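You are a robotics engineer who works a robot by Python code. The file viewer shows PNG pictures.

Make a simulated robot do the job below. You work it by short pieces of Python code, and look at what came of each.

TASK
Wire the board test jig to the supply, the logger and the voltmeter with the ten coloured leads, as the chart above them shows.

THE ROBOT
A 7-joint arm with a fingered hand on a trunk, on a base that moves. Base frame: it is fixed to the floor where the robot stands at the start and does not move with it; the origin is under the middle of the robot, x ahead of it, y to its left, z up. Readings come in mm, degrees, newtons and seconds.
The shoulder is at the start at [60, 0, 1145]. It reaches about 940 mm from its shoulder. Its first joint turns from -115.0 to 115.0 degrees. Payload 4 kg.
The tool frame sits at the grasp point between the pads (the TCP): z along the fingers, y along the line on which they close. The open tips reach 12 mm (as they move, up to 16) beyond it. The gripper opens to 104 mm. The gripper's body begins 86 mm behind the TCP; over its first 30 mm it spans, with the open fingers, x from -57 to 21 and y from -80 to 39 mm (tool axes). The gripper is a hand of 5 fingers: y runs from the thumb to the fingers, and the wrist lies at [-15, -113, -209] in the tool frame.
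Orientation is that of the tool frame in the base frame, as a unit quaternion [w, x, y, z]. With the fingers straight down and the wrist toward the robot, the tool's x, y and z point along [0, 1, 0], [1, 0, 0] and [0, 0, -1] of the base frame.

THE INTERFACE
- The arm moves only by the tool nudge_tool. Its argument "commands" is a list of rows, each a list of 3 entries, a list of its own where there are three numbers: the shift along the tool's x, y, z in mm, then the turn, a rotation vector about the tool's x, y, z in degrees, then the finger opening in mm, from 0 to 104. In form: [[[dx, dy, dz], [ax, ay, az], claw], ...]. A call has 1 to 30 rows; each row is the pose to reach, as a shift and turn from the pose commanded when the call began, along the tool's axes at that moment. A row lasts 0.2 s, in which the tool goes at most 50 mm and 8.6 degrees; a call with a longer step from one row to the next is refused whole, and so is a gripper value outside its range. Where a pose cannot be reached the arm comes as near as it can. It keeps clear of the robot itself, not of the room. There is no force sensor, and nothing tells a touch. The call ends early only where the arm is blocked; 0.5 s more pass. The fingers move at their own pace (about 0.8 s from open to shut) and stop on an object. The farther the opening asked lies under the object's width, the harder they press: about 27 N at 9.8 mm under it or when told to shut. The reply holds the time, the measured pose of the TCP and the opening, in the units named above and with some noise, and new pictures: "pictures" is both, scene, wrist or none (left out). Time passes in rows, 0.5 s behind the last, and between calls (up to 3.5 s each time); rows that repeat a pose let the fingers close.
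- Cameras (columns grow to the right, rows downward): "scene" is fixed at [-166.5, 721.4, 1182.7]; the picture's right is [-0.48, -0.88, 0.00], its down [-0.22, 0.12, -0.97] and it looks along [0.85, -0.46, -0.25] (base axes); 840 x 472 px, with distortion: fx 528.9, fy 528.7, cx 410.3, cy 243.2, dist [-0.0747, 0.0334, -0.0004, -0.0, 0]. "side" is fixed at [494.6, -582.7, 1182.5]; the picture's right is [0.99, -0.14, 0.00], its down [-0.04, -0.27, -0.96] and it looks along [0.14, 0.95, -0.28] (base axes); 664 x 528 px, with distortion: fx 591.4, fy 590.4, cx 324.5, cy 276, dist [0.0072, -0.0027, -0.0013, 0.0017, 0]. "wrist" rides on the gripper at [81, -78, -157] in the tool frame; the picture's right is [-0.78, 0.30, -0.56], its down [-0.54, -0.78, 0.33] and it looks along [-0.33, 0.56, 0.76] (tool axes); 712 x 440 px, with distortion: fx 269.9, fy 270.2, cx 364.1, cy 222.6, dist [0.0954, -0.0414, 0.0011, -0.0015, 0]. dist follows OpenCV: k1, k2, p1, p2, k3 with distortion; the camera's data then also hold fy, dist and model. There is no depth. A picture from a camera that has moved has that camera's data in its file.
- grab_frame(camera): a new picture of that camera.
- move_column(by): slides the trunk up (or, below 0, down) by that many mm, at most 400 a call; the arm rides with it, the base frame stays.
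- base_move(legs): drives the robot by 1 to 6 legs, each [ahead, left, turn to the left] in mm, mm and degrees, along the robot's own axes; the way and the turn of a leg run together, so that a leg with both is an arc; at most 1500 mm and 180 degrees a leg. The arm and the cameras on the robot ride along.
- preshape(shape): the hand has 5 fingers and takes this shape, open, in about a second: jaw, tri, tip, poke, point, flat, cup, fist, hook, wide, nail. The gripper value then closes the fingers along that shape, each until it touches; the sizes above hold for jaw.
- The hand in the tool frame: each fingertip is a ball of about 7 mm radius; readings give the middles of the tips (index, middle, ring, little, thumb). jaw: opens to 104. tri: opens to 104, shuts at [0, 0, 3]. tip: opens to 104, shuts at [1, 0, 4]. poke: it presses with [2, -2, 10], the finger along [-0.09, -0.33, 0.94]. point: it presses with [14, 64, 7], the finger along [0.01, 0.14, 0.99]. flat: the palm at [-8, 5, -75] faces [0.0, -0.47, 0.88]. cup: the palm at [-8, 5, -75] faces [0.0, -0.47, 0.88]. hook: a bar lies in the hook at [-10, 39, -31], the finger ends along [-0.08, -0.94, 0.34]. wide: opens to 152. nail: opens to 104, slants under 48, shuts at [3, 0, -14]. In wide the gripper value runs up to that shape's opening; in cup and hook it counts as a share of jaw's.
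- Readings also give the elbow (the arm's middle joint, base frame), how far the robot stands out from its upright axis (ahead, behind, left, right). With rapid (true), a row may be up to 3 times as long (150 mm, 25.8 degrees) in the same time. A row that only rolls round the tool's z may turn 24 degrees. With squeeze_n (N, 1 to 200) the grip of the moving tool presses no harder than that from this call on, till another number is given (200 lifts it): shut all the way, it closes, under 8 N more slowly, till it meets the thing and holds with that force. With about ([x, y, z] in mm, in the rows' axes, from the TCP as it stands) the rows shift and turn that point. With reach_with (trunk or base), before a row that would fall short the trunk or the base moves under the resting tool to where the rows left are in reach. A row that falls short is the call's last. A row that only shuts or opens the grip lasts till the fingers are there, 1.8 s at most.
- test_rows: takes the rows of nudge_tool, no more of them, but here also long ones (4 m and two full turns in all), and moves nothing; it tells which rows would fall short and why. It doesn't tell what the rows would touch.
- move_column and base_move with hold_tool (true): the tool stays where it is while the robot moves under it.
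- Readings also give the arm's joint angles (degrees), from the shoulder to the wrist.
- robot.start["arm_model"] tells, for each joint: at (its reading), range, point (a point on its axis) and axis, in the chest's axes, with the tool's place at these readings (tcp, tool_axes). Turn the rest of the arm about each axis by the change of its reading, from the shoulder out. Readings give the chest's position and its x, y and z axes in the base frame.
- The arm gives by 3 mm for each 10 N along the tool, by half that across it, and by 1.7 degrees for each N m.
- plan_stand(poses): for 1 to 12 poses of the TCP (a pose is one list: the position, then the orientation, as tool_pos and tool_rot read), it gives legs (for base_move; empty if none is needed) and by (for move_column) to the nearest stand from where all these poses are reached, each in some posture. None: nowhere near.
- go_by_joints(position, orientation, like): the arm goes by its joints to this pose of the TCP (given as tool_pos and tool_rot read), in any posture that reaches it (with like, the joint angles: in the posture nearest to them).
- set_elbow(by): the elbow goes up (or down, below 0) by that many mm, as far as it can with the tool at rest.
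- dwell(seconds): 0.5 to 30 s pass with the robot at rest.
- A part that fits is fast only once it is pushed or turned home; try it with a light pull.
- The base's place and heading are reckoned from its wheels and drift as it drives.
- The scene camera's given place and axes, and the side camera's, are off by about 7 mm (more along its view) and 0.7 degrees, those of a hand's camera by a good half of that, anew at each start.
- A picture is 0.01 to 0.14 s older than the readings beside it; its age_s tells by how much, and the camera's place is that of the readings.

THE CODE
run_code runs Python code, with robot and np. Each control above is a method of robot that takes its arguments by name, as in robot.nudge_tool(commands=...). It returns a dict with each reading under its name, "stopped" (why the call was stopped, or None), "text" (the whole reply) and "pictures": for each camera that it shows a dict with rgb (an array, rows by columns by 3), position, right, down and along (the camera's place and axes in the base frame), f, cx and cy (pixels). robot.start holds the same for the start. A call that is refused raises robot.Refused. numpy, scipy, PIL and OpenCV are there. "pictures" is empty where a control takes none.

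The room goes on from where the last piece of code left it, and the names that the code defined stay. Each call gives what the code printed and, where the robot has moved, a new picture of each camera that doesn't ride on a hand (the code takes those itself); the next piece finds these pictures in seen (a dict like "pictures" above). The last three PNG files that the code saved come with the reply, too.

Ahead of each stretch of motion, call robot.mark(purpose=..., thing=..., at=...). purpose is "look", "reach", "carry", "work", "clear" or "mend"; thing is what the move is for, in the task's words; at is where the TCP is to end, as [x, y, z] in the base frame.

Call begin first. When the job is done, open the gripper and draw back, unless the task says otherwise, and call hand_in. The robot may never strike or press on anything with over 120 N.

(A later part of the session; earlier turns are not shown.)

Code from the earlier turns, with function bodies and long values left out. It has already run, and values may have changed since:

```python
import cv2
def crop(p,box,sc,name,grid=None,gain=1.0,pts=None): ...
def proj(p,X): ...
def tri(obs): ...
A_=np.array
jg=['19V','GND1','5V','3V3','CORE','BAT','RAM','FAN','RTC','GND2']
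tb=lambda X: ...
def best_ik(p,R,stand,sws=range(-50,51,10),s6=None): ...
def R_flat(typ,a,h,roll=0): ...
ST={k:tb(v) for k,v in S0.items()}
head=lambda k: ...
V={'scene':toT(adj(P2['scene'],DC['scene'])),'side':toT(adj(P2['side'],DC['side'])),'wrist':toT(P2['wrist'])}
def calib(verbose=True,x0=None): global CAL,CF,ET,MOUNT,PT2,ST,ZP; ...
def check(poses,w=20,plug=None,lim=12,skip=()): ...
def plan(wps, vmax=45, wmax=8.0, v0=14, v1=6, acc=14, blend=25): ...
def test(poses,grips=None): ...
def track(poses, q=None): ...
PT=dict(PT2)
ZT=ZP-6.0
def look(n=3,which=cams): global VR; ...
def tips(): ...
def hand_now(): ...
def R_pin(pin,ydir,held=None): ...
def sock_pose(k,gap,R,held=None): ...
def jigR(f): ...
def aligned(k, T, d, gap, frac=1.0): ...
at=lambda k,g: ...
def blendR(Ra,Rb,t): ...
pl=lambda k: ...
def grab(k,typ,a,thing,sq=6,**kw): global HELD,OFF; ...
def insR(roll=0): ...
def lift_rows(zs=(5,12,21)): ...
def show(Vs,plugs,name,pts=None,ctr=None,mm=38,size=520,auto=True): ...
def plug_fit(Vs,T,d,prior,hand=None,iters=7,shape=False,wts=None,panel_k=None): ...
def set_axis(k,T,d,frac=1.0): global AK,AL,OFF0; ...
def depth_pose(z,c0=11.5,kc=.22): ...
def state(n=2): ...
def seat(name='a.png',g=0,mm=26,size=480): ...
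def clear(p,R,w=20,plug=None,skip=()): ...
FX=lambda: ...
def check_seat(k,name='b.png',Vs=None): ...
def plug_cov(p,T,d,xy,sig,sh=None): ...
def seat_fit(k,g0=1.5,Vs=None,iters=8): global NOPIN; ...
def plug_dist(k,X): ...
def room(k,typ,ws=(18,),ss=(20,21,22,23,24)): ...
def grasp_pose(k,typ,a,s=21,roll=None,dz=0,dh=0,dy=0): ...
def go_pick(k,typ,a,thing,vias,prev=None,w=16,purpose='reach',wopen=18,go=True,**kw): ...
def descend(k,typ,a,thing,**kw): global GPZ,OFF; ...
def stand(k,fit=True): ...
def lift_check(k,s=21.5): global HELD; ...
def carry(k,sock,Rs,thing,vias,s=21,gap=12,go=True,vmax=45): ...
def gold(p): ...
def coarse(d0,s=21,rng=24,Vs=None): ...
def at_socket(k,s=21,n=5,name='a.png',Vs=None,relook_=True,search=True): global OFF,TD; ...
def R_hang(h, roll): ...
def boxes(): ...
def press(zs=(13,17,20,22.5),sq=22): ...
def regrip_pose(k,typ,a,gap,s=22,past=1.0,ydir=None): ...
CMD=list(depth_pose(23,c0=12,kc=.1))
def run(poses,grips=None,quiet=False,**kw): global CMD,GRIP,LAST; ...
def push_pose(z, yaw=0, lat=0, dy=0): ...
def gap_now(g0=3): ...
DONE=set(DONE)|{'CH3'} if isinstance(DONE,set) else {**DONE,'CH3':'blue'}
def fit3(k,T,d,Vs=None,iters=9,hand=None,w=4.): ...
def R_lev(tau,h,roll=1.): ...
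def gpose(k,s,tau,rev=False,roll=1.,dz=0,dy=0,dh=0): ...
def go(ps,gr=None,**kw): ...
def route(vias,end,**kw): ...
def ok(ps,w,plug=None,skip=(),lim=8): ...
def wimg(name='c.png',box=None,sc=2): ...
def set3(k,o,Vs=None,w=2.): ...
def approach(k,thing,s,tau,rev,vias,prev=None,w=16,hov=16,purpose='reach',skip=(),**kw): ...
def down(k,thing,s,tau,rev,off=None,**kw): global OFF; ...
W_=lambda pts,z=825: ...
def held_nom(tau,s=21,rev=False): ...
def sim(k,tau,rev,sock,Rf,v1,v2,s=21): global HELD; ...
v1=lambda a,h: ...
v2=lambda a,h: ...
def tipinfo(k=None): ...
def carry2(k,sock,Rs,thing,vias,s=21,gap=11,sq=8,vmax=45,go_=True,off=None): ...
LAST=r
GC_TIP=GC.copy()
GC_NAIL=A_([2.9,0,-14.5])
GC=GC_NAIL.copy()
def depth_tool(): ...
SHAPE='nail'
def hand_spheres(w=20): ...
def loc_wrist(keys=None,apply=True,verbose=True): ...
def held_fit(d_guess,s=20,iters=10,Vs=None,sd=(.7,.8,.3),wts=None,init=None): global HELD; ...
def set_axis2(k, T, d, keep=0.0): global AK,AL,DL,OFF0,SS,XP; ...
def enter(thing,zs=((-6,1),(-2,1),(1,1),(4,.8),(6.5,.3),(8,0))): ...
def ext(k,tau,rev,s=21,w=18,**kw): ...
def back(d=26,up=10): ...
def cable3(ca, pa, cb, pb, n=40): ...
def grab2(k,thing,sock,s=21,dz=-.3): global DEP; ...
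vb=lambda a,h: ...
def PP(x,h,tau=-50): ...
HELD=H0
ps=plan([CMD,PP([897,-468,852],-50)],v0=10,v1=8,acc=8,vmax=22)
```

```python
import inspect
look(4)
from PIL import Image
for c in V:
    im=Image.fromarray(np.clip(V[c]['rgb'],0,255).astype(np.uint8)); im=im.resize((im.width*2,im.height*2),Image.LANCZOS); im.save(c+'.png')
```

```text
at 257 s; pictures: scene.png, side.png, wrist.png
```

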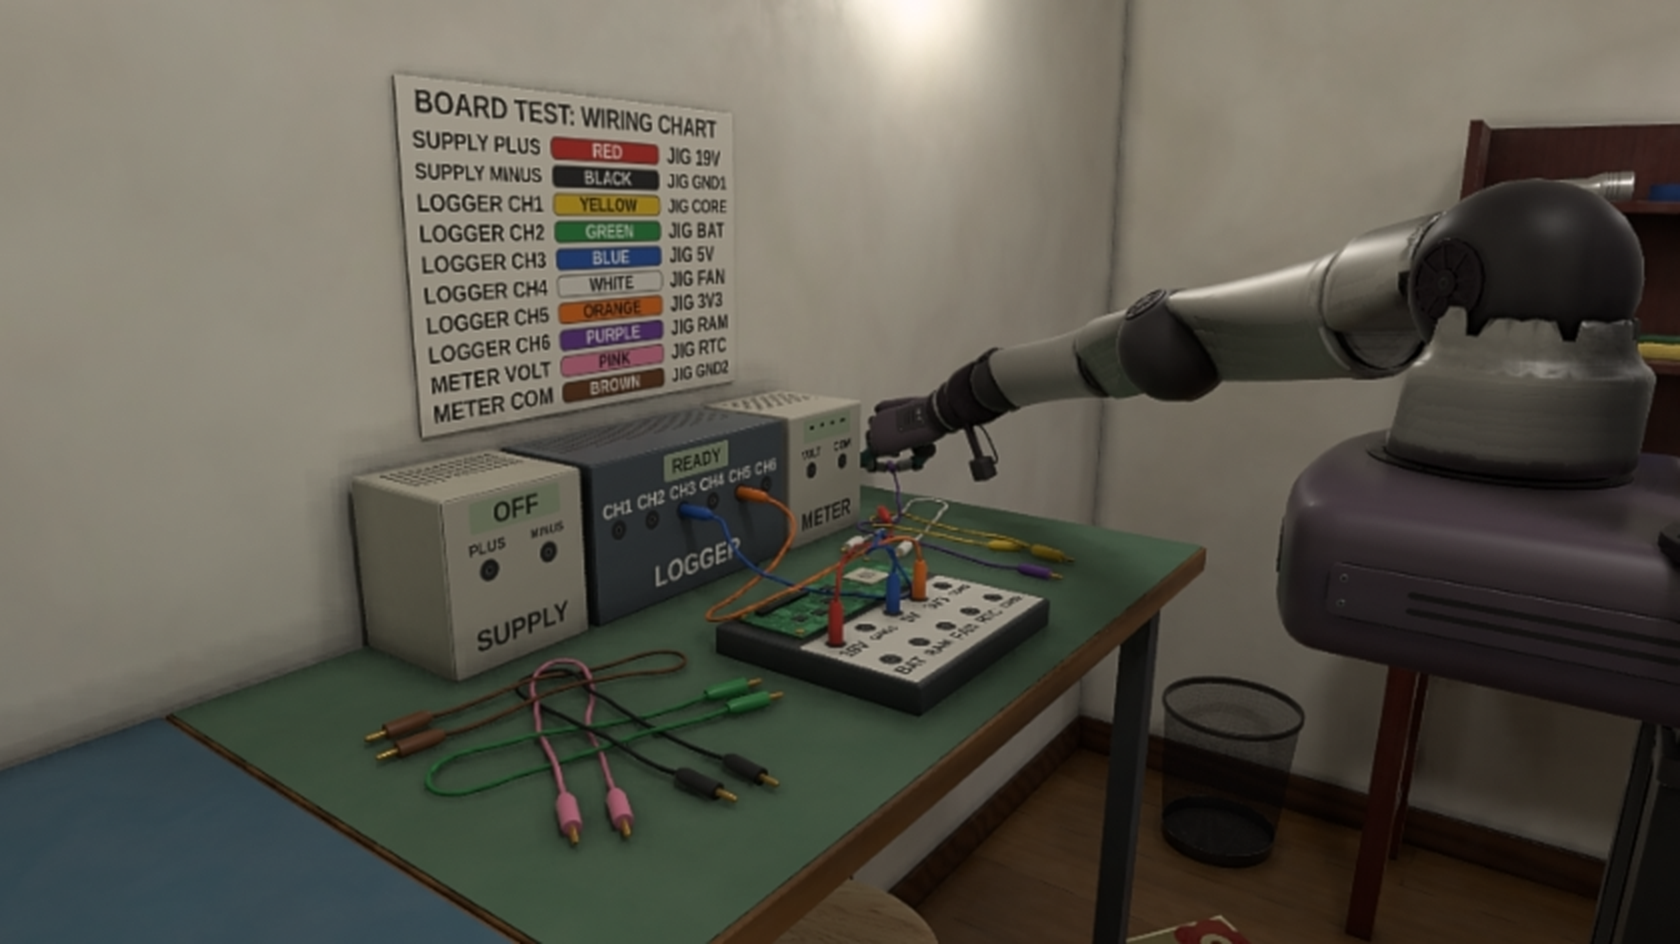

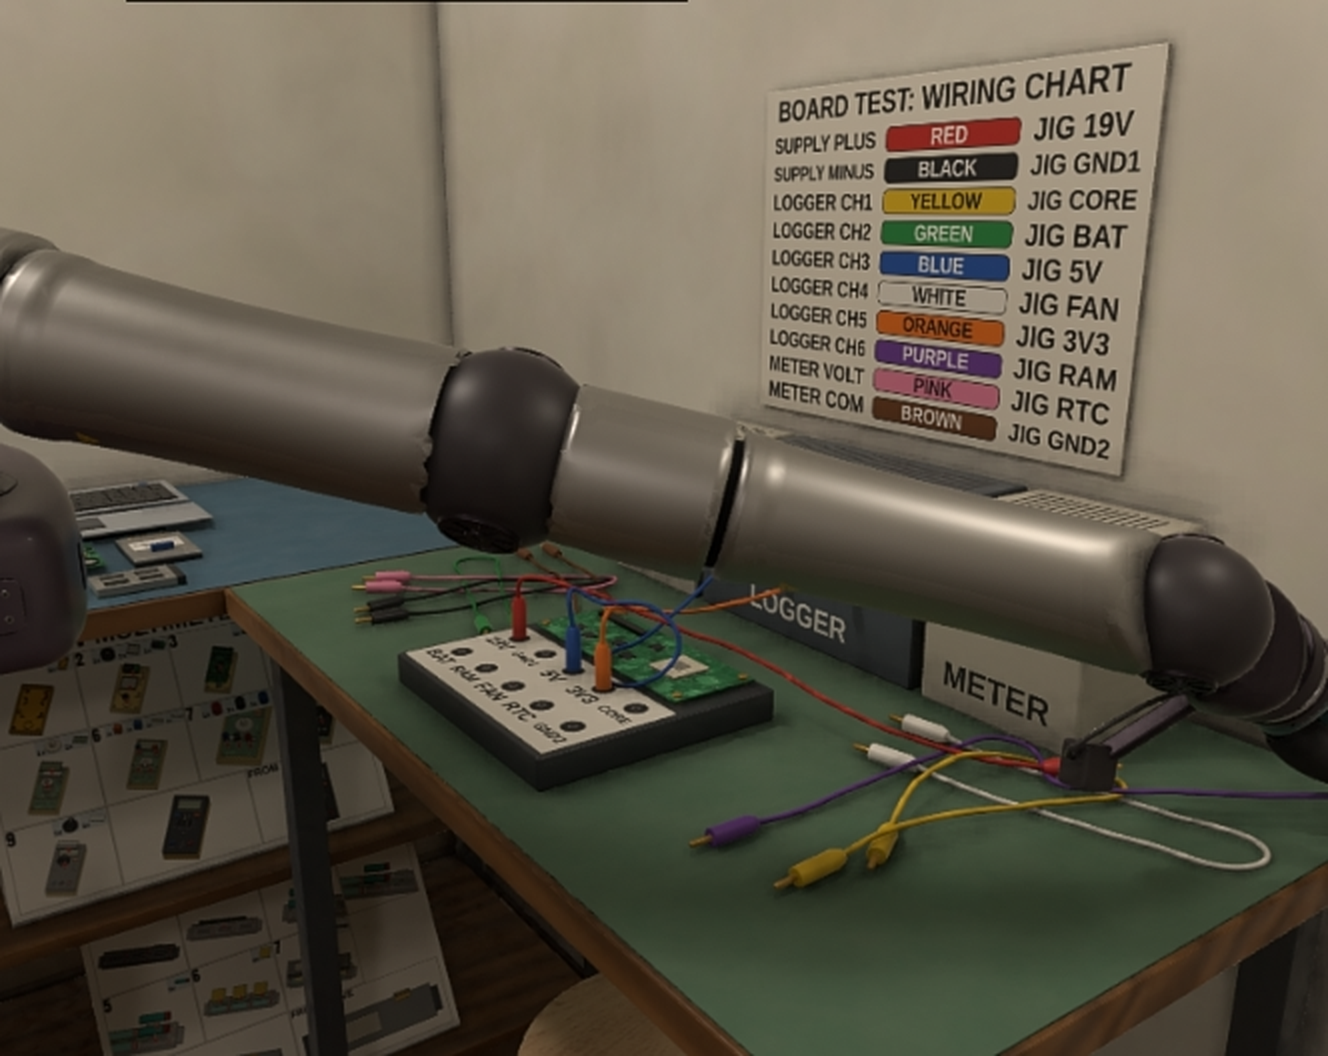

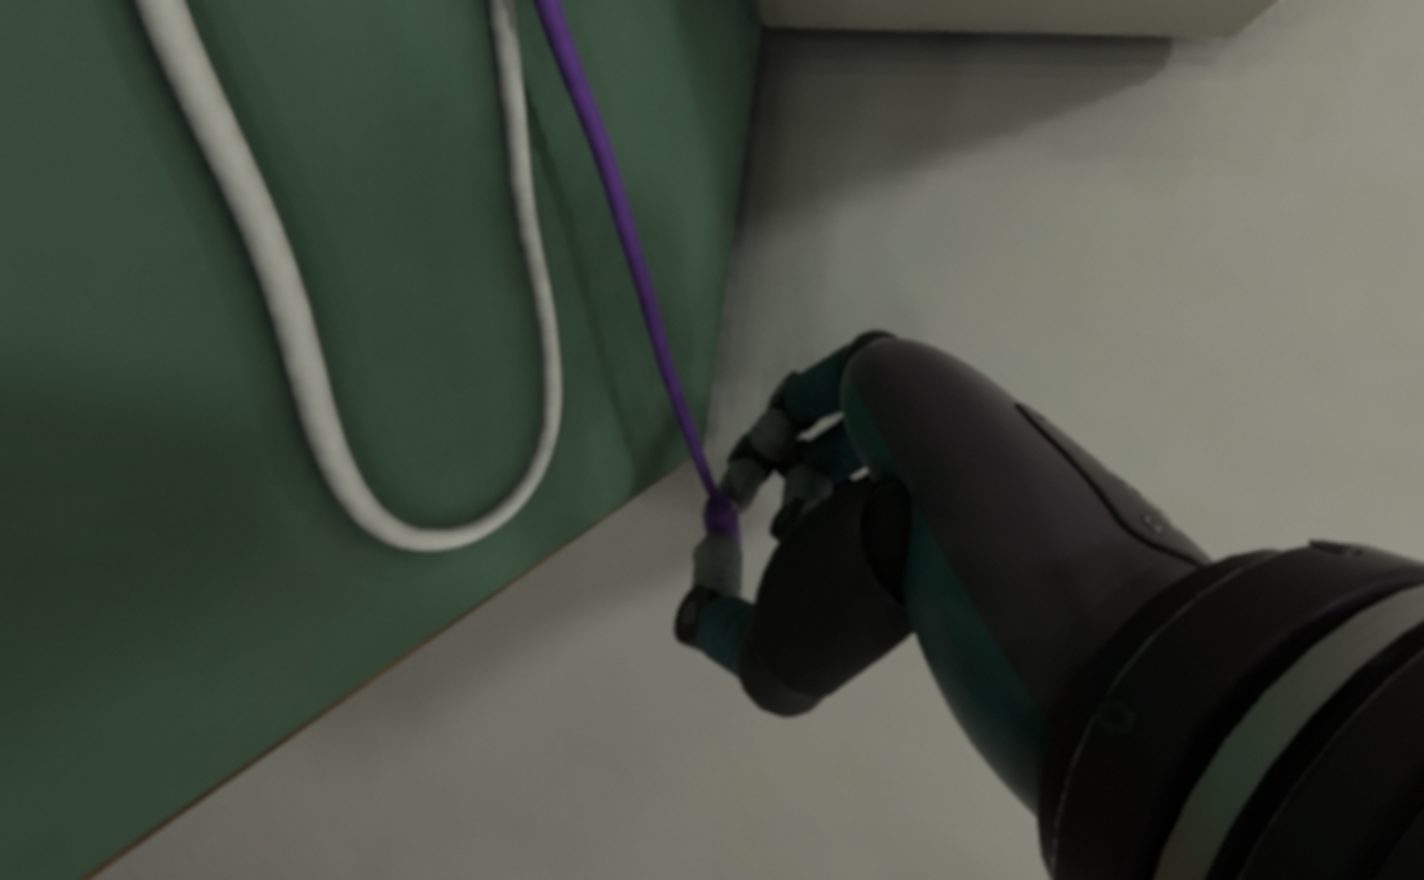

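```python
look(10)
crop(np.clip(V['side']['rgb'],0,255).astype('uint8'),(430,340,600,440),8,'a.png',grid=10,gain=1.4)
crop(np.clip(V['scene']['rgb'],0,255).astype('uint8'),(405,220,505,295),12,'b.png',grid=10,gain=1.5)
print(CMD, LAST['joint angles'])
```

```text
[array([ 905.34, -477.94,  844.9 ]), array([[-0.41,  0.77,  0.49],
       [ 0.49,  0.64, -0.59],
       [-0.77,  0.  , -0.64]])] [38.8, 102.4, 52.6, 1.2, 1.7, 34.8, -130.4]
at 257 s; pictures: a.png, b.png
```

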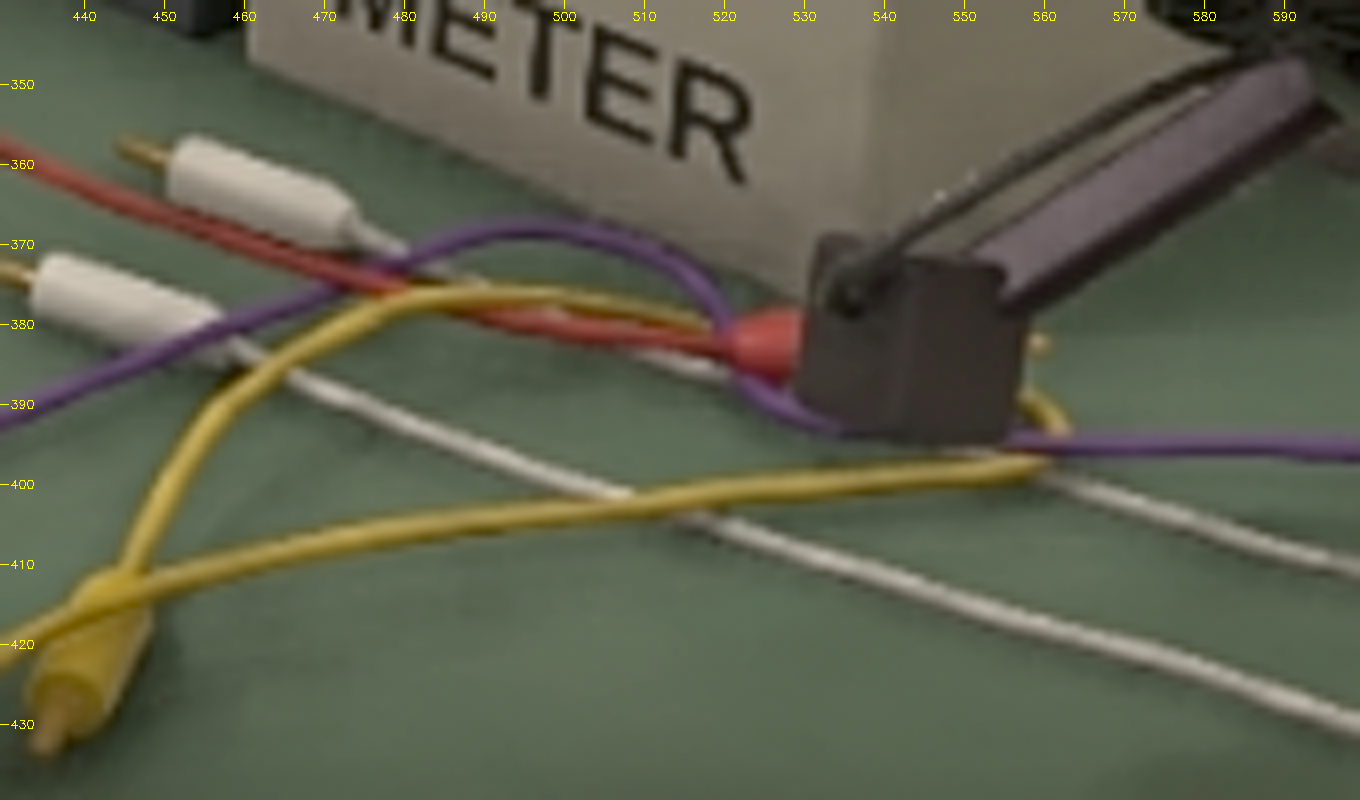

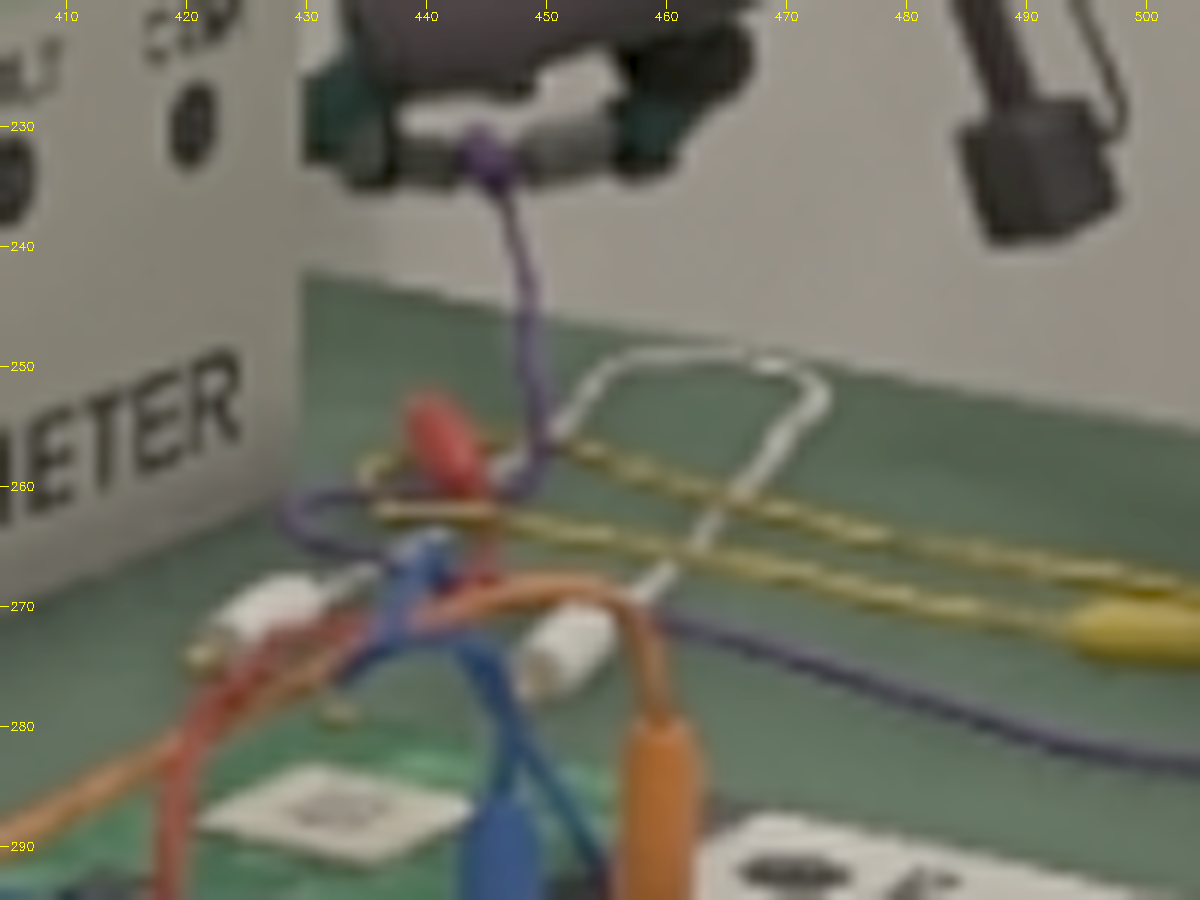

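```python
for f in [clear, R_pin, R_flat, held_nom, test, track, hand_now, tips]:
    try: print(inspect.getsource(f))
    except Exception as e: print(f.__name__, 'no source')
print(HELD, DONE, {k:np.round(v) for k,v in ST.items()})
print(PT.keys())
r_=tri([(V['side'],(520,382.5)),(V['scene'],(443.5,260.5))]); print(r_)
print(tri([(V['side'],(560,382.5)),(V['scene'],(438.5,251.5))]))
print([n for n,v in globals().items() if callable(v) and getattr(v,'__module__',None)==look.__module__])
```

```text
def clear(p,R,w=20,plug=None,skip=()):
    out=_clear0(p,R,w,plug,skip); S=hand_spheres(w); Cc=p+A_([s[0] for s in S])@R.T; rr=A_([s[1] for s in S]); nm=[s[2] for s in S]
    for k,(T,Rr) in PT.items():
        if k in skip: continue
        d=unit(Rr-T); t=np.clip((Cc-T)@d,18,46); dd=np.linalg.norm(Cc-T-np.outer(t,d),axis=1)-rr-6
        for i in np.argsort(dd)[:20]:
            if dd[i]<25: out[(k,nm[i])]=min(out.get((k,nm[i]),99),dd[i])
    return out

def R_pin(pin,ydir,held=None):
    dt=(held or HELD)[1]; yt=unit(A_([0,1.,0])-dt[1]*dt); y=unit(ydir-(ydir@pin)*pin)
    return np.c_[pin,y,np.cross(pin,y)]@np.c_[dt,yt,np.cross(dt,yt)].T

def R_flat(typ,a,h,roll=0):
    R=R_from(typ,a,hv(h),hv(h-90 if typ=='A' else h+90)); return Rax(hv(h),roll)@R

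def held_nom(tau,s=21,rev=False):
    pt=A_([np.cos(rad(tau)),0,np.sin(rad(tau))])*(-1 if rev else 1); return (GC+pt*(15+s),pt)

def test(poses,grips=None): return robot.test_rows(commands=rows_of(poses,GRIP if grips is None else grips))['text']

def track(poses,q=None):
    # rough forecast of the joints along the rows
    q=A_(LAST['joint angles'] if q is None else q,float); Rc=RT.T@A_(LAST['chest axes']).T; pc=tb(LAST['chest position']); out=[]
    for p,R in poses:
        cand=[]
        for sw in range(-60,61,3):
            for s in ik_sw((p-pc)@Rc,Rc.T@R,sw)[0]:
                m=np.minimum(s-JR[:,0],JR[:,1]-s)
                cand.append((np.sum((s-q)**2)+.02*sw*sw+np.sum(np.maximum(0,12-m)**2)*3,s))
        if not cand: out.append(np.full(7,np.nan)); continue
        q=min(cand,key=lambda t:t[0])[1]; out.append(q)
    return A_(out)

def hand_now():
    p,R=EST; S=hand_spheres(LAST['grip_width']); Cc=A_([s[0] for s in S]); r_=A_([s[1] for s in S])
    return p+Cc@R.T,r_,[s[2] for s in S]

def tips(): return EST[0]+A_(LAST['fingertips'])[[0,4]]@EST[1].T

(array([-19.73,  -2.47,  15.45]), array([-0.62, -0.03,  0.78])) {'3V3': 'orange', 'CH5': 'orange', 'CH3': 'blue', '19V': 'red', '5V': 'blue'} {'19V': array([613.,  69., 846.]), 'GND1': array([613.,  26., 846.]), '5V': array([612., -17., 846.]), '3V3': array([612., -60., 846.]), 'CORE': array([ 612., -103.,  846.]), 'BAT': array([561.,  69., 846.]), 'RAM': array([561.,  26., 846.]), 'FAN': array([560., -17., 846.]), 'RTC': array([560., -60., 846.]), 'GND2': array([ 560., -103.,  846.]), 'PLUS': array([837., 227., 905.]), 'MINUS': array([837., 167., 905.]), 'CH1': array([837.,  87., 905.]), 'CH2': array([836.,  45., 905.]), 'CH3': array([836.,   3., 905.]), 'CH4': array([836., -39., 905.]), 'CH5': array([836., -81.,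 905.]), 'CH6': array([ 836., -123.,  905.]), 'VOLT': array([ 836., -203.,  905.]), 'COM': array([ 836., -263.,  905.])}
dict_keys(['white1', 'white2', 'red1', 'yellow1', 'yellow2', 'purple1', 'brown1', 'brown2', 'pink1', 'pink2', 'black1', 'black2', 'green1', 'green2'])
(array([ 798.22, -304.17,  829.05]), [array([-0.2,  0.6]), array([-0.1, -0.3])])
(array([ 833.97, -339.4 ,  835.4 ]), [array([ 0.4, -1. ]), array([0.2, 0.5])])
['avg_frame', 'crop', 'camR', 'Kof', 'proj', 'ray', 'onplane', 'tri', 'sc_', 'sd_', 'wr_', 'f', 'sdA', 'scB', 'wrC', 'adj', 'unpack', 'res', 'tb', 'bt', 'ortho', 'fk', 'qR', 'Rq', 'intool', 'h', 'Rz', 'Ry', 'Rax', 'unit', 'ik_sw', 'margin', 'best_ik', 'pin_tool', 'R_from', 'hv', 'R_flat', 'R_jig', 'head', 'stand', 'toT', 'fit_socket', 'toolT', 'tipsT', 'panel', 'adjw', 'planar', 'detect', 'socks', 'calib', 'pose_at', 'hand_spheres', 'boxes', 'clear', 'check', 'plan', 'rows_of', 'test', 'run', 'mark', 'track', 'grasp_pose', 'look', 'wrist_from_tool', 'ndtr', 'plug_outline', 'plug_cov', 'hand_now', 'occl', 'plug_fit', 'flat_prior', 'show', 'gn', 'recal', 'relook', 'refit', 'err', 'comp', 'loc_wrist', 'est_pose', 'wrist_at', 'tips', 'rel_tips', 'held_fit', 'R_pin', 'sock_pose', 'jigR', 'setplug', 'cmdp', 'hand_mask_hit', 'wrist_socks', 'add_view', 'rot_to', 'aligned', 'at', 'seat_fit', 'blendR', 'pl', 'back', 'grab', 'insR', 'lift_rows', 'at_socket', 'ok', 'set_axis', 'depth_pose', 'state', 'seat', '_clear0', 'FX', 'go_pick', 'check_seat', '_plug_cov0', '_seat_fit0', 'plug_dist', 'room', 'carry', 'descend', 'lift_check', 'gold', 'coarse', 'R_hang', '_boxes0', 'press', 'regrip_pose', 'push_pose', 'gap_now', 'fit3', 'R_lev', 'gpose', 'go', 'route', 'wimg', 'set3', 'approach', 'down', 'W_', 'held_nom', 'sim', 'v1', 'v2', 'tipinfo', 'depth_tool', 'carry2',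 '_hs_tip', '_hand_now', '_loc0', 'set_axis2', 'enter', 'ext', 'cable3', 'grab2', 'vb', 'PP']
at 257 s; pictures: none, as the robot has not moved
```

```python
D0=dict(DONE); H0=HELD
zc=tb(LAST['chest position'])[2]; print(tb(LAST['chest position']))
def evalj(sock,held,others,fs=range(-180,180,15)):
    global HELD
    H=HELD; D=dict(DONE); HELD=held
    for o in others: DONE[o]='x'
    DONE.pop(sock,None)
    for f_ in fs:
        R=jigR(f_); ps=[sock_pose(sock,g,R) for g in (5,-5,-15)]
        ck=check(ps,10,None,lim=25); pc=tb(LAST['chest position'])
        m,q,sw=best_ik(ps[-1][0],R,(127,-4,0,pc[2]))
        if m>0: print(sock,f_,'z',R[:,2].round(2),'margin %.0f'%m,q.round(),list(ck.items())[:3])
    HELD=H; DONE.clear(); DONE.update(D)
evalj('GND1',held_nom(-50,22,True) if False else H0,jg)
print(held_nom(-50,22,True),held_nom(50,22,True))
evalj('RAM',H0,[])
```

```text
t'), (-1.3, 2))]
GND1 -150 z [-0.55 -0.29 -0.78] margin 16 [   5.   76.   10.   56.    9.   98. -108.] [(('19V', 'mid'), (-11.3, 2)), (('19V', 'index'), (-5.7, 2)), (('pcb', 'lit'), (-1.3, 2))]
GND1 -135 z [-0.46 -0.43 -0.78] margin 13 [  -4.   76.    0.   54.    8.  102. -120.] [(('19V', 'ring'), (-8.6, 1)), (('19V', 'mid'), (-7.7, 2)), (('pcb', 'lit'), (-1.0, 2))]
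GND1 -120 z [-0.33 -0.53 -0.78] margin 13 [  -9.   75.   -0.   56.   -0.  102. -128.] [(('19V', 'ring'), (-12.0, 1)), (('pcb', 'lit'), (2.0, 2)), (('19V', 'mid'), (2.2, 2))]
GND1 -105 z [-0.18 -0.6  -0.78] margin 16 [ -13.   73.    0.   60.   -9.   99. -136.] [(('19V', 'ring'), (-9.0, 2)), (('19V', 'lit'), (-1.8, 2)), (('19V', 'mid'), (5.1, 2))]
GND1 -90 z [-0.02 -0.62 -0.78] margin 22 [ -23.   71.  -10.   67.   -9.   92. -148.] [(('19V', 'ring'), (-11.1, 2)), (('19V', 'lit'), (-4.6, 2)), (('19V', 'mid'), (0.1, 2))]
GND1 -75 z [ 0.14 -0.61 -0.78] margin 25 [ -14.   68.   10.   75.  -34.   89. -143.] [(('RAM', 'index'), (-6.4, 2)), (('19V', 'ring'), (-4.3, 2)), (('BAT', 'ring'), (-3.6, 2))]
GND1 -60 z [ 0.29 -0.55 -0.78] margin 27 [ -10.   66.   21.   84.  -51.   87. -141.] [(('BAT', 'lit'), (-11.0, 1)), (('RAM', 'mid'), (-4.5, 2)), (('BAT', 'ring'), (-3.6, 2))]
GND1 -45 z [ 0.43 -0.46 -0.78] margin 37 [-19.  61.  11.  93. 126. -75.  33.] [(('RAM', 'mid'), (-6.9, 2)), (('RAM', 'ring'), (-6.1, 1)), (('19V', 'thumb'), (-3.2, 2))]
GND1 -30 z [ 0.53 -0.33 -0.78] margin 40 [-29.  57.   0. 102. 122. -62.  30.] [(('19V', 'thumb'), (-13.2, 2)), (('RAM', 'ring'), (-10.8, 2)), (('BAT', 'lit'), (-5.2, 2))]
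GND1 -15 z [ 0.6  -0.18 -0.78] margin 40 [-29.  55.   0. 111. 105. -55.  35.] [(('RAM', 'lit'), (-10.5, 1)), (('19V', 'thumb'), (-9.4, 2)), (('RAM', 'ring'), (0.0, 1))]
GND1 0 z [ 0.62 -0.02 -0.78] margin 33 [ -27.   54.    0.  119.  -97.   51. -137.] [(('RAM', 'lit'), (-13.4, 2)), (('RAM', 'ring'), (-5.9, 2)), (('19V', 'thumb'), (-3.8, 2))]
GND1 15 z [ 0.61  0.14 -0.78] margin 26 [ -22.   53.   -0.  126. -121.   52. -129.] [(('5V', 'index'), (-12.0, 2)), (('FAN', 'ring'), (-6.5, 2)), (('FAN', 'lit'), (-6.2, 1))]
GND1 30 z [ 0.55  0.29 -0.78] margin 22 [-14.  53.  -0. 130.  34. -56.  54.] [(('5V', 'mid'), (-11.3, 2)), (('FAN', 'lit'), (-5.8, 1)), (('5V', 'index'), (-5.7, 2))]
GND1 45 z [ 0.46  0.43 -0.78] margin 20 [ -4.  53.   0. 132.   9. -58.  53.] [(('5V', 'ring'), (-8.6, 1)), (('5V', 'mid'), (-7.7, 2)), (('FAN', 'lit'), (-6.0, 2))]
GND1 60 z [ 0.33  0.53 -0.78] margin 22 [  7.  53.   0. 130. -15. -56.  51.] [(('5V', 'ring'), (-12.0, 1)), (('RAM', 'thumb'), (-9.6, 2)), (('5V', 'mid'), (2.2, 2))]
GND1 75 z [ 0.18  0.6  -0.78] margin 26 [ 14.  53.  -0. 126. -39. -52.  53.] [(('5V', 'ring'), (-9.0, 2)), (('3V3', 'lit'), (-7.6, 2)), (('3V3', 'palm'), (-6.0, 2))]
GND1 90 z [ 0.02  0.62 -0.78] margin 33 [  19.   54.    0.  119.  117.   49. -120.] [(('5V', 'ring'), (-11.1, 2)), (('5V', 'lit'), (-4.6, 2)), (('5V', 'mid'), (0.1, 2))]
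GND1 105 z [-0.14  0.61 -0.78] margin 40 [  21.   55.    0.  111.   94.   50. -110.] [(('5V', 'ring'), (-4.3, 2)), (('pcb', 'lit'), (-1.3, 2)), (('pcb', 'ring'), (1.2, 2))]
GND1 120 z [-0.29  0.55 -0.78] margin 40 [  20.   58.    0.  102.   76.   55. -103.] [(('pcb', 'lit'), (-1.3, 2)), (('pcb', 'ring'), (1.2, 2)), (('5V', 'ring'), (6.6, 2))]
GND1 135 z [-0.43  0.46 -0.78] margin 40 [ 19.  61.   0.  92.  61.  63. -98.] [(('5V', 'thumb'), (-3.2, 2)), (('pcb', 'lit'), (-1.3, 2)), (('pcb', 'ring'), (1.2, 2))]
GND1 150 z [-0.53  0.33 -0.78] margin 40 [ 16.  64.   0.  83.  50.  71. -97.] [(('5V', 'thumb'), (-13.2, 2)), (('pcb', 'lit'), (-1.3, 2)), (('pcb', 'ring'), (1.2, 2))]
GND1 165 z [-0.6   0.18 -0.78] margin 39 [ 25.  70.  21.  74.  22.  73. -87.] [(('5V', 'thumb'), (-9.4, 2)), (('pcb', 'lit'), (-1.3, 2)), (('pcb', 'ring'), (1.2, 2))]
(array([-20.88,   0.  ,  13.84]), array([-0.64, -0.  ,  0.77])) (array([-20.88,   0.  , -42.84]), array([-0.64, -0.  , -0.77]))
RAM -180 z [-0.62  0.02 -0.78] margin 38 [ 29.  70.  31.  80.   5.  75. -87.] [(('19V', 'ring'), (-0.5, 2)), (('19V', 'mid'), (5.9, 2)), (('5V', 'thumb'), (6.1, 2))]
RAM -165 z [-0.61 -0.14 -0.78] margin 31 [ 18.  69.  21.  75.   7.  83. -98.] [(('19V', 'ring'), (-6.5, 2)), (('19V', 'lit'), (-6.2, 1)), (('5V', 'thumb'), (-0.3, 2))]
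RAM -150 z [-0.55 -0.29 -0.78] margin 25 [   6.   69.   10.   72.    8.   89. -109.] [(('19V', 'lit'), (-5.8, 1)), (('19V', 'palm'), (2.4, 2)), (('5V', 'thumb'), (4.8, 2))]
RAM -135 z [-0.46 -0.43 -0.78] margin 22 [  -5.   69.    0.   70.    9.   93. -121.] [(('19V', 'lit'), (-6.0, 2)), (('19V', 'ring'), (5.7, 2)), (('jig', 'lit'), (8.7, 2))]
RAM -120 z [-0.33 -0.53 -0.78] margin 22 [  -9.   68.   -0.   72.    1.   93. -128.] [(('19V', 'lit'), (4.2, 2)), (('jig', 'lit'), (8.7, 2)), (('19V', 'ring'), (10.1, 2))]
RAM -105 z [-0.18 -0.6  -0.78] margin 25 [ -14.   67.    0.   75.   -8.   90. -134.] [(('jig', 'lit'), (8.7, 2)), (('19V', 'thumb'), (9.1, 2)), (('jig', 'ring'), (11.2, 2))]
RAM -90 z [-0.02 -0.62 -0.78] margin 29 [ -19.   65.   -0.   80.  -16.   86. -140.] [(('19V', 'thumb'), (0.4, 2)), (('jig', 'lit'), (8.7, 2)), (('jig', 'ring'), (11.2, 2))]
RAM -75 z [ 0.14 -0.61 -0.78] margin 31 [ -15.   63.   11.   86.  -33.   84. -138.] [(('19V', 'thumb'), (2.4, 2)), (('jig', 'lit'), (8.7, 2)), (('jig', 'ring'), (11.2, 2))]
RAM -60 z [ 0.29 -0.55 -0.78] margin 31 [ -19.   61.   11.   94.  -42.   78. -140.] [(('jig', 'lit'), (8.7, 2)), (('jig', 'ring'), (11.2, 2)), (('19V', 'thumb'), (12.5, 2))]
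RAM -45 z [ 0.43 -0.46 -0.78] margin 36 [-21.  58.  11. 102. 127. -72.  39.] [(('jig', 'lit'), (10.1, 2)), (('jig', 'ring'), (11.3, 2)), (('jig', 'thumb'), (15.7, 2))]
RAM -30 z [ 0.53 -0.33 -0.78] margin 40 [-32.  55.   0. 111. 122. -59.  37.] [(('jig', 'ring'), (11.3, 2)), (('jig', 'lit'), (11.6, 2)), (('jig', 'thumb'), (15.7, 2))]
RAM -15 z [ 0.6  -0.18 -0.78] margin 33 [ -33.   54.    0.  119.  -75.   54. -137.] [(('jig', 'ring'), (11.2, 2)), (('jig', 'lit'), (13.0, 2)), (('jig', 'thumb'), (15.7, 2))]
RAM 0 z [ 0.62 -0.02 -0.78] margin 25 [ -32.   53.    0.  127.  -97.   53. -128.] [(('jig', 'ring'), (11.2, 2)), (('jig', 'lit'), (12.1, 2)), (('jig', 'thumb'), (15.7, 2))]
RAM 15 z [ 0.61  0.14 -0.78] margin 18 [ -27.   54.   -0.  134. -121.   56. -121.] [(('jig', 'lit'), (9.3, 2)), (('jig', 'ring'), (11.2, 2)), (('jig', 'thumb'), (15.7, 2))]
RAM 30 z [ 0.55  0.29 -0.78] margin 14 [ -18.   55.   -0.  138. -146.   63. -119.] [(('jig', 'lit'), (8.7, 2)), (('jig', 'ring'), (11.2, 2)), (('jig', 'thumb'), (15.7, 2))]
RAM 45 z [ 0.46  0.43 -0.78] margin 12 [ -5.  55.   0. 140.   9. -68.  55.] [(('jig', 'lit'), (8.7, 2)), (('jig', 'ring'), (11.2, 2)), (('jig', 'thumb'), (15.7, 2))]
RAM 60 z [ 0.33  0.53 -0.78] margin 14 [  8.  55.   0. 138. -15. -65.  48.] [(('jig', 'lit'), (8.7, 2)), (('5V', 'index'), (8.9, 2)), (('jig', 'ring'), (11.2, 2))]
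RAM 75 z [ 0.18  0.6  -0.78] margin 18 [  17.   54.   -0.  134.  142.   58. -134.] [(('5V', 'index'), (7.5, 2)), (('jig', 'lit'), (8.7, 2)), (('5V', 'mid'), (10.6, 2))]
RAM 90 z [ 0.02  0.62 -0.78] margin 25 [  22.   53.   -0.  127.  119.   53. -128.] [(('5V', 'mid'), (6.0, 2)), (('5V', 'ring'), (7.9, 2)), (('jig', 'lit'), (8.7, 2))]
RAM 105 z [-0.14  0.61 -0.78] margin 33 [  24.   54.    0.  119.   97.   51. -119.] [(('5V', 'ring'), (-3.6, 2)), (('3V3', 'lit'), (1.2, 2)), (('3V3', 'palm'), (1.2, 2))]
RAM 120 z [-0.29  0.55 -0.78] margin 40 [  23.   55.   -0.  111.   78.   54. -111.] [(('5V', 'lit'), (-11.0, 1)), (('5V', 'ring'), (-3.6, 2)), (('5V', 'palm'), (1.7, 2))]
RAM 135 z [-0.43  0.46 -0.78] margin 40 [  21.   57.    0.  102.   63.   60. -106.] [(('5V', 'lit'), (-1.0, 1)), (('5V', 'palm'), (4.7, 2)), (('jig', 'lit'), (8.7, 2))]
RAM 150 z [-0.53  0.33 -0.78] margin 40 [  18.   60.    0.   94.   51.   67. -103.] [(('5V', 'lit'), (-5.2, 2)), (('5V', 'ring'), (5.9, 2)), (('19V', 'index'), (7.0, 2))]
RAM 165 z [-0.6   0.18 -0.78] margin 40 [  14.   63.    0.   87.   41.   74. -103.] [(('19V', 'mid'), (6.3, 2)), (('5V', 'lit'), (8.5, 2)), (('jig', 'lit'), (8.7, 2))]
at 257 s; pictures: none, as the robot has not moved
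```

```python
def bestf(sock,held,others,fs=range(-130,131,5),top=4,reach=True):
    global HELD
    H=HELD; D=dict(DONE); HELD=held; out=[]
    for o in others: DONE[o]='x'
    DONE.pop(sock,None); pc=tb(LAST['chest position'])
    for f_ in fs:
        R=jigR(f_) if sock in jg else insR(f_); ps=[sock_pose(sock,g,R) for g in (5,-5,-15)]
        ck=check(ps,10,None,lim=25); c=min([v[0] for v in ck.values()]+[25]); out.append((c,f_,R,ps[-1][0],list(ck.items())[:2]))
    n=0
    for c,f_,R,p,ck in sorted(out,key=lambda t:-t[0]):
        m,q,sw=best_ik(p,R,(127,-4,0,pc[2]))
        if m>0 or not reach:
            print(sock,f_,'clear',c,'margin %.0f'%m,None if q is None else q.round(),ck); n+=1
            if n>=top: break
    HELD=H; DONE.clear(); DONE.update(D)
for nm,h_ in (('A20',held_nom(20,22)),('A30',held_nom(30,22)),('B50',held_nom(-50,22,True)),('B60',held_nom(-60,22,True))):
    print(nm); bestf('GND1',h_,[],top=3); bestf('GND1',h_,['RAM'],top=3)
```

```text
A20
GND1 -115 clear 4.7 margin 39 [-45.  71. -19.  88. -52.  70.  73.] [(('table', 'cam'), (4.7, 2)), (('19V', 'thumb'), (4.8, 2))]
GND1 -100 clear 4.7 margin 40 [-41.  66. -10.  99. -75.  68.  85.] [(('table', 'cam'), (4.7, 2)), (('black2', 'cam'), (5.7, 2))]
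GND1 -95 clear 4.7 margin 40 [-33.  65.  -0. 102. -87.  74.  89.] [(('table', 'cam'), (4.7, 2)), (('19V', 'mid'), (6.0, 2))]
GND1 -115 clear 4.7 margin 39 [-45.  71. -19.  88. -52.  70.  73.] [(('table', 'cam'), (4.7, 2)), (('19V', 'thumb'), (4.8, 2))]
GND1 -100 clear 4.7 margin 40 [-41.  66. -10.  99. -75.  68.  85.] [(('table', 'cam'), (4.7, 2)), (('black2', 'cam'), (5.7, 2))]
GND1 -95 clear 4.7 margin 40 [-33.  65.  -0. 102. -87.  74.  89.] [(('table', 'cam'), (4.7, 2)), (('RAM', 'thumb'), (5.3, 2))]
A30
GND1 -75 clear 7.4 margin 33 [ -29.   58.    0.  119. -115.   65.  106.] [(('pcb', 'index'), (7.4, 2)), (('19V', 'index'), (8.3, 2))]
GND1 -110 clear 7.3 margin 40 [-30.  62.  -0.  97. -73.  71.  87.] [(('pcb', 'index'), (7.3, 2)), (('19V', 'thumb'), (9.7, 2))]
GND1 -80 clear 7.3 margin 36 [ -30.   58.   -0.  116. -108.   65.  103.] [(('pcb', 'index'), (7.3, 2)), (('19V', 'palm'), (10.3, 2))]
GND1 -110 clear 7.3 margin 40 [-30.  62.  -0.  97. -73.  71.  87.] [(('pcb', 'index'), (7.3, 2)), (('19V', 'thumb'), (9.7, 2))]
GND1 -105 clear 7.2 margin 40 [-31.  61.   0. 100. -78.  69.  90.] [(('pcb', 'index'), (7.2, 2)), (('RAM', 'thumb'), (9.0, 2))]
GND1 -115 clear 6.9 margin 40 [-30.  63.   0.  94. -68.  74.  86.] [(('19V', 'thumb'), (6.9, 2)), (('pcb', 'index'), (7.3, 2))]
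B50
GND1 -60 clear 5.4 margin 28 [ -17.   64.   11.   84.  -44.   81. -144.] [(('19V', 'ring'), (5.4, 2)), (('jig', 'lit'), (6.3, 2))]
GND1 -55 clear 4.5 margin 31 [-18.  63.  11.  87. 132. -79.  36.] [(('19V', 'thumb'), (4.5, 2)), (('jig', 'lit'), (6.3, 2))]
GND1 -65 clear 1.7 margin 29 [ -16.   65.   11.   81.  -41.   84. -143.] [(('19V', 'ring'), (1.7, 2)), (('19V', 'mid'), (4.2, 2))]
GND1 110 clear -3.7 margin 40 [  21.   56.    0.  107.   85.   52. -104.] [(('pcb', 'lit'), (-3.7, 2)), (('5V', 'ring'), (-1.8, 2))]
GND1 115 clear -3.7 margin 40 [  21.   57.    0.  104.   79.   53. -102.] [(('pcb', 'lit'), (-3.7, 2)), (('pcb', 'ring'), (-1.0, 2))]
GND1 120 clear -3.7 margin 40 [ 20.  58.   0. 101.  74.  56. -99.] [(('pcb', 'lit'), (-3.7, 2)), (('pcb', 'ring'), (-1.0, 2))]
B60
GND1 -55 clear 8.0 margin 33 [ -7.  62.  22.  87. 130. -81.  30.] [(('19V', 'thumb'), (8.0, 2)), (('pcb', 'thumb'), (8.4, 2))]
GND1 -60 clear 5.1 margin 30 [ -7.  63.  22.  85. 133. -83.  31.] [(('19V', 'ring'), (5.1, 2)), (('pcb', 'thumb'), (8.1, 2))]
GND1 120 clear 5.1 margin 40 [  18.   53.   -0.  106.   79.   47. -107.] [(('5V', 'ring'), (5.1, 2)), (('pcb', 'ring'), (5.1, 2))]
GND1 120 clear 5.1 margin 40 [  18.   53.   -0.  106.   79.   47. -107.] [(('5V', 'ring'), (5.1, 2)), (('pcb', 'ring'), (5.1, 2))]
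GND1 125 clear 5.1 margin 40 [  18.   54.   -0.  103.   73.   49. -106.] [(('pcb', 'ring'), (5.1, 2)), (('pcb', 'lit'), (5.7, 2))]
GND1 130 clear 4.5 margin 40 [  17.   55.    0.  100.   68.   51. -104.] [(('5V', 'thumb'), (4.5, 2)), (('pcb', 'ring'), (5.1, 2))]
at 257 s; pictures: none, as the robot has not moved
```

```python
for nm,h_ in (('A20',held_nom(20,22)),('A20 s25',held_nom(20,25)),('A30',held_nom(30,23))):
    print(nm); bestf('GND1',h_,[],fs=range(-60,61,5),top=4); print(); bestf('GND1',h_,['RAM'],fs=range(-60,61,5),top=3)
print([ (np.round(s[0]),s[1],s[2]) for s in hand_spheres(10) if s[2] in('palm','mid')])
```

```text
A20
GND1 -60 clear -0.3 margin 29 [ -28.   64.   -0.  123. -132.   79.  108.] [(('19V', 'index'), (-0.3, 2)), (('19V', 'mid'), (5.5, 2))]
GND1 50 clear -1.0 margin 39 [ 39.  70.  19.  94.  48.  70. 129.] [(('5V', 'thumb'), (-1.0, 2)), (('3V3', 'thumb'), (0.4, 2))]
GND1 -55 clear -3.1 margin 27 [-25.  64.  -0. 125.  40. -81. -71.] [(('19V', 'index'), (-3.1, 2)), (('19V', 'mid'), (2.2, 2))]
GND1 45 clear -4.3 margin 40 [ 33.  67.  10.  97.  61.  73. 122.] [(('5V', 'thumb'), (-4.3, 2)), (('jig', 'cam'), (-2.5, 2))]

GND1 0 clear -4.6 margin 28 [ 18.  64.  -0. 124. 125.  79.  95.] [(('5V', 'thumb'), (-4.6, 2)), (('19V', 'mid'), (-2.3, 2))]
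GND1 -5 clear -4.8 margin 26 [ 16.  65.  -0. 126. 133.  81.  94.] [(('19V', 'mid'), (-4.8, 2)), (('19V', 'index'), (-2.8, 2))]
GND1 5 clear -6.5 margin 30 [ 21.  64.  -0. 122. 117.  77.  97.] [(('5V', 'thumb'), (-6.5, 1)), (('19V', 'mid'), (0.5, 2))]
A20 s25
GND1 -60 clear -0.3 margin 29 [ -28.   63.    0.  123. -132.   79.  108.] [(('19V', 'index'), (-0.3, 2)), (('19V', 'mid'), (6.9, 2))]
GND1 50 clear -0.3 margin 39 [ 40.  69.  20.  94.  48.  70. 129.] [(('5V', 'thumb'), (-0.3, 2)), (('3V3', 'thumb'), (1.4, 2))]
GND1 -55 clear -3.1 margin 26 [-25.  64.  -0. 126.  40. -81. -71.] [(('19V', 'index'), (-3.1, 2)), (('19V', 'mid'), (3.9, 2))]
GND1 45 clear -3.4 margin 40 [ 33.  66.  10.  98.  61.  73. 122.] [(('5V', 'thumb'), (-3.4, 2)), (('jig', 'cam'), (-1.8, 2))]

GND1 -5 clear -3.8 margin 25 [ 16.  64.  -0. 127. 133.  81.  94.] [(('19V', 'mid'), (-3.8, 2)), (('19V', 'index'), (-2.8, 2))]
GND1 0 clear -4.6 margin 27 [ 18.  64.  -0. 125. 125.  79.  95.] [(('5V', 'thumb'), (-4.6, 2)), (('19V', 'mid'), (-1.5, 2))]
GND1 -10 clear -5.8 margin 24 [ 12.  65.  -0. 128. -39. -84. -86.] [(('19V', 'index'), (-5.8, 2)), (('19V', 'mid'), (-5.4, 2))]
A30
GND1 55 clear 2.9 margin 36 [ 21.  64.  -0.  92.  56.  79. 131.] [(('5V', 'thumb'), (2.9, 2)), (('3V3', 'thumb'), (3.5, 2))]
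GND1 60 clear 1.6 margin 35 [ 28.  65.  10.  88.  44.  77. 137.] [(('3V3', 'thumb'), (1.6, 2)), (('5V', 'thumb'), (4.9, 2))]
GND1 50 clear 1.5 margin 39 [ 22.  63.  -0.  95.  60.  76. 130.] [(('5V', 'thumb'), (1.5, 2)), (('3V3', 'thumb'), (7.1, 2))]
GND1 -60 clear 0.5 margin 26 [ -24.   58.    0.  126. -138.   69.  112.] [(('19V', 'index'), (0.5, 2)), (('pcb', 'index'), (9.1, 2))]

GND1 -50 clear -4.9 margin 23 [-19.  58.  -0. 129.  26. -73. -67.] [(('19V', 'index'), (-4.9, 2)), (('RAM', 'thumb'), (-4.9, 2))]
GND1 -5 clear -5.2 margin 25 [ 15.  58.   0. 127. 131.  70. 105.] [(('19V', 'mid'), (-5.2, 2)), (('19V', 'index'), (-3.5, 2))]
GND1 0 clear -5.3 margin 27 [ 17.  58.   0. 125. 123.  68. 107.] [(('5V', 'thumb'), (-5.3, 2)), (('19V', 'mid'), (-3.6, 2))]
[(array([-11.,  36., -80.]), np.float64(9.5), 'mid'), (array([-10.,  36., -63.]), np.float64(9.0), 'mid'), (array([-10.,  35., -45.]), np.float64(8.5), 'mid'), (array([ -9.,  35., -28.]), np.float64(8.0), 'mid'), (array([ -9.,  35., -28.]), np.float64(8.0), 'mid'), (array([ -9.,  25., -28.]), np.float64(7.833333333333334), 'mid'), (array([ -9.,  16., -29.]), np.float64(7.666666666666667), 'mid'), (array([ -9.,   6., -29.]), np.float64(7.5), 'mid'), (array([ -9.,   6., -29.]), np.float64(7.5), 'mid'), (array([ -9.,   1., -38.]), np.float64(7.0), 'mid'), (array([-10.,  -4., -47.]), np.float64(6.5), 'mid'), (array([-42.,  22., -86.]), np.float64(15.0), 'palm'), (array([-39.,   5., -95.]), np.float64(15.75), 'palm'), (array([ -37.,  -12., -104.]), np.float64(16.5), 'palm'), (array([ -34.,  -28., -113.]), np.float64(17.25), 'palm'), (array([ -31.,  -45., -122.]), np.float64(18.0), 'palm'), (array([-17.,  22., -86.]), np.float64(15.0), 'palm'), (array([-17.,   5., -95.]), np.float64(15.75), 'palm'), (array([ -17.,  -12., -104.]),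 np.float64(16.5), 'palm'), (array([ -16.,  -28., -113.]), np.float64(17.25), 'palm'), (array([ -16.,  -45., -122.]), np.float64(18.0), 'palm'), (array([  8.,  22., -86.]), np.float64(15.0), 'palm'), (array([  6.,   5., -95.]), np.float64(15.75), 'palm'), (array([   3.,  -12., -104.]), np.float64(16.5), 'palm'), (array([   1.,  -28., -113.]), np.float64(17.25), 'palm'), (array([  -1.,  -45., -122.]), np.float64(18.0), 'palm')]
at 257 s; pictures: none, as the robot has not moved
```

```python
print(GC_TIP,GC_NAIL,ZP,ZT)
T_=A_([834,-339.4,832]); R__=A_([798.2,-304.2,829]); PT['red1']=(T_,R__); print(head('red1'))
def scan_pick(k,shape,ss,taus,revs=(False,True),rolls=(0,),w=18,top=8,dz=-1,dh=0):
    global SHAPE,GC
    S_,G_=SHAPE,GC; SHAPE=shape; GC=GC_NAIL if shape=='nail' else GC_TIP; out=[]; pc=tb(LAST['chest position'])
    for s in ss:
      for rev in revs:
        for tau in taus:
          for ro in rolls:
            gp=gpose(k,s,tau,rev,roll=ro if ro else 1e-6,dz=dz,dh=dh); ck=check([gp],w,None,25,skip=(k,)); ck={a:b for a,b in ck.items() if not (a[0]=='table' and a[1] in('thumb','index'))}
            out.append((min([v[0] for v in ck.values()]+[25]),s,rev,tau,ro,gp,list(ck.items())[:3]))
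    n=0
    for c,s,rev,tau,ro,gp,ck in sorted(out,key=lambda t:-t[0]):
        m,q,sw=best_ik(gp[0],gp[1],(127,-4,0,pc[2]))
        if m>0:
            print(shape,'s',s,'rev',rev,'tau',tau,'roll',ro,'clear',c,'margin %.0f'%m,q.round(),ck); n+=1
            if n>=top: break
    SHAPE,GC=S_,G_
scan_pick('red1','nail',(7,14,22),(-50,-35,-20,0,20),rolls=(0,10,-10,20,-20),top=5)
scan_pick('red1','tip',(7,14,22),(-50,-35,-20,0,20),rolls=(0,10,-10,20,-20),top=6)
```

```text
[ 0.  -0.5  3. ] [  2.9   0.  -14.5] 826.6141898443835 820.388643462996
-44.51582183951908
nail s 22 rev True tau -50 roll 10 clear 0.6 margin 40 [ 36.  74.   0.  72. -57. -44. -25.] [(('instr', 'mid'), (0.6, 0)), (('instr', 'index'), (1.6, 0)), (('instr', 'ring'), (2.8, 0))]
nail s 22 rev True tau -35 roll 20 clear 0.5 margin 40 [ 39.  78.   0.  63. -79. -49.   7.] [(('instr', 'mid'), (0.5, 0)), (('instr', 'index'), (2.5, 0)), (('instr', 'ring'), (6.9, 0))]
nail s 22 rev True tau -50 roll 0 clear -1.9 margin 40 [ 33.  72.  -0.  73. -58. -34. -29.] [(('instr', 'mid'), (-1.9, 0)), (('instr', 'ring'), (-1.8, 0)), (('instr', 'index'), (0.5, 0))]
nail s 22 rev True tau -35 roll 10 clear -2.7 margin 40 [ 37.  74.   0.  64. -85. -40.   9.] [(('instr', 'mid'), (-2.7, 0)), (('instr', 'index'), (0.1, 0)), (('instr', 'ring'), (0.4, 0))]
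nail s 22 rev True tau -20 roll 20 clear -3.0 margin 40 [  40.   82.    0.   49. -102.  -55.   37.] [(('instr', 'mid'), (-3.0, 0)), (('instr', 'index'), (0.6, 0)), (('instr', 'ring'), (8.5, 0))]
tip s 22 rev True tau -35 roll 20 clear 11.9 margin 40 [ 40.  75.   0.  67. -78. -50.   5.] [(('instr', 'index'), (11.9, 0)), (('instr', 'mid'), (12.1, 0)), (('instr', 'ring'), (13.2, 0))]
tip s 22 rev False tau 20 roll -20 clear 11.5 margin 39 [ 12.  75. -20.  50.  -5.  50. 131.] [(('instr', 'thumb'), (11.5, 0)), (('table', 'mid'), (13.0, 0)), (('table', 'ring'), (14.4, 0))]
tip s 22 rev True tau -50 roll 10 clear 9.9 margin 40 [ 36.  72.   0.  77. -55. -45. -28.] [(('purple1', 'cam'), (9.9, 0)), (('instr', 'index'), (11.4, 0)), (('instr', 'mid'), (12.3, 0))]
tip s 22 rev True tau -50 roll 0 clear 8.6 margin 40 [ 33.  69.  -0.  78. -55. -35. -32.] [(('instr', 'mid'), (8.6, 0)), (('instr', 'ring'), (8.7, 0)), (('instr', 'index'), (11.2, 0))]
tip s 14 rev False tau 20 roll -20 clear 7.6 margin 39 [ 13.  76. -20.  47.  -5.  51. 130.] [(('instr', 'thumb'), (7.6, 0)), (('table', 'mid'), (13.5, 0)), (('table', 'ring'), (14.9, 0))]
tip s 7 rev False tau 20 roll -20 clear 7.3 margin 39 [ 13.  77. -20.  44.  -5.  53. 130.] [(('instr', 'thumb'), (7.3, 0)), (('instr', 'wrist'), (9.9, 0)), (('table', 'mid'), (13.9, 0))]
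at 257 s; pictures: none, as the robot has not moved
```

```python
def topview(cam,u0,u1,v0,v1,z=825,sc=2.5,name='a.png',gain=1.4,pts=None,Vv=None):
    p=(Vv or V)[cam]; us=np.arange(u1,u0,-1/sc); vs=np.arange(v1,v0,-1/sc); UU,VV=np.meshgrid(us,vs,indexing='ij')
    X=np.c_[UU.ravel(),VV.ravel(),np.full(UU.size,z)]; uv=proj(p,X).astype(np.float32)
    bad=((X-p['position'])@p['along']<20); uv[bad]=-10
    im=cv2.remap(np.clip(p['rgb'],0,255).astype(np.uint8),uv[:,0].reshape(UU.shape),uv[:,1].reshape(UU.shape),cv2.INTER_CUBIC)
    im=np.ascontiguousarray(np.clip(255*((im/255.)**(1/gain)),0,255).astype(np.uint8))
    for u in range(int(np.ceil(u0/50))*50,int(u1),50):
        y=int((u1-u)*sc); cv2.putText(im,str(u),(2,y+4),0,.45,(255,255,0),1)
        for v in range(int(np.ceil(v0/50))*50,int(v1),50): cv2.drawMarker(im,(int((v1-v)*sc),y),(255,255,0),cv2.MARKER_CROSS,7,1)
    for v in range(int(np.ceil(v0/50))*50,int(v1),50): cv2.putText(im,str(v),(int((v1-v)*sc)-15,12),0,.45,(255,255,0),1)
    if pts is not None:
        for q in pts: cv2.circle(im,(int((v1-q[1])*sc),int((u1-q[0])*sc)),3,(0,255,255),-1)
    if name: Image.fromarray(im).save(name)
    return im
_=topview('side',480,960,-490,-110,z=826,sc=2.4)
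```

```text
at 257 s; pictures: a.png
```

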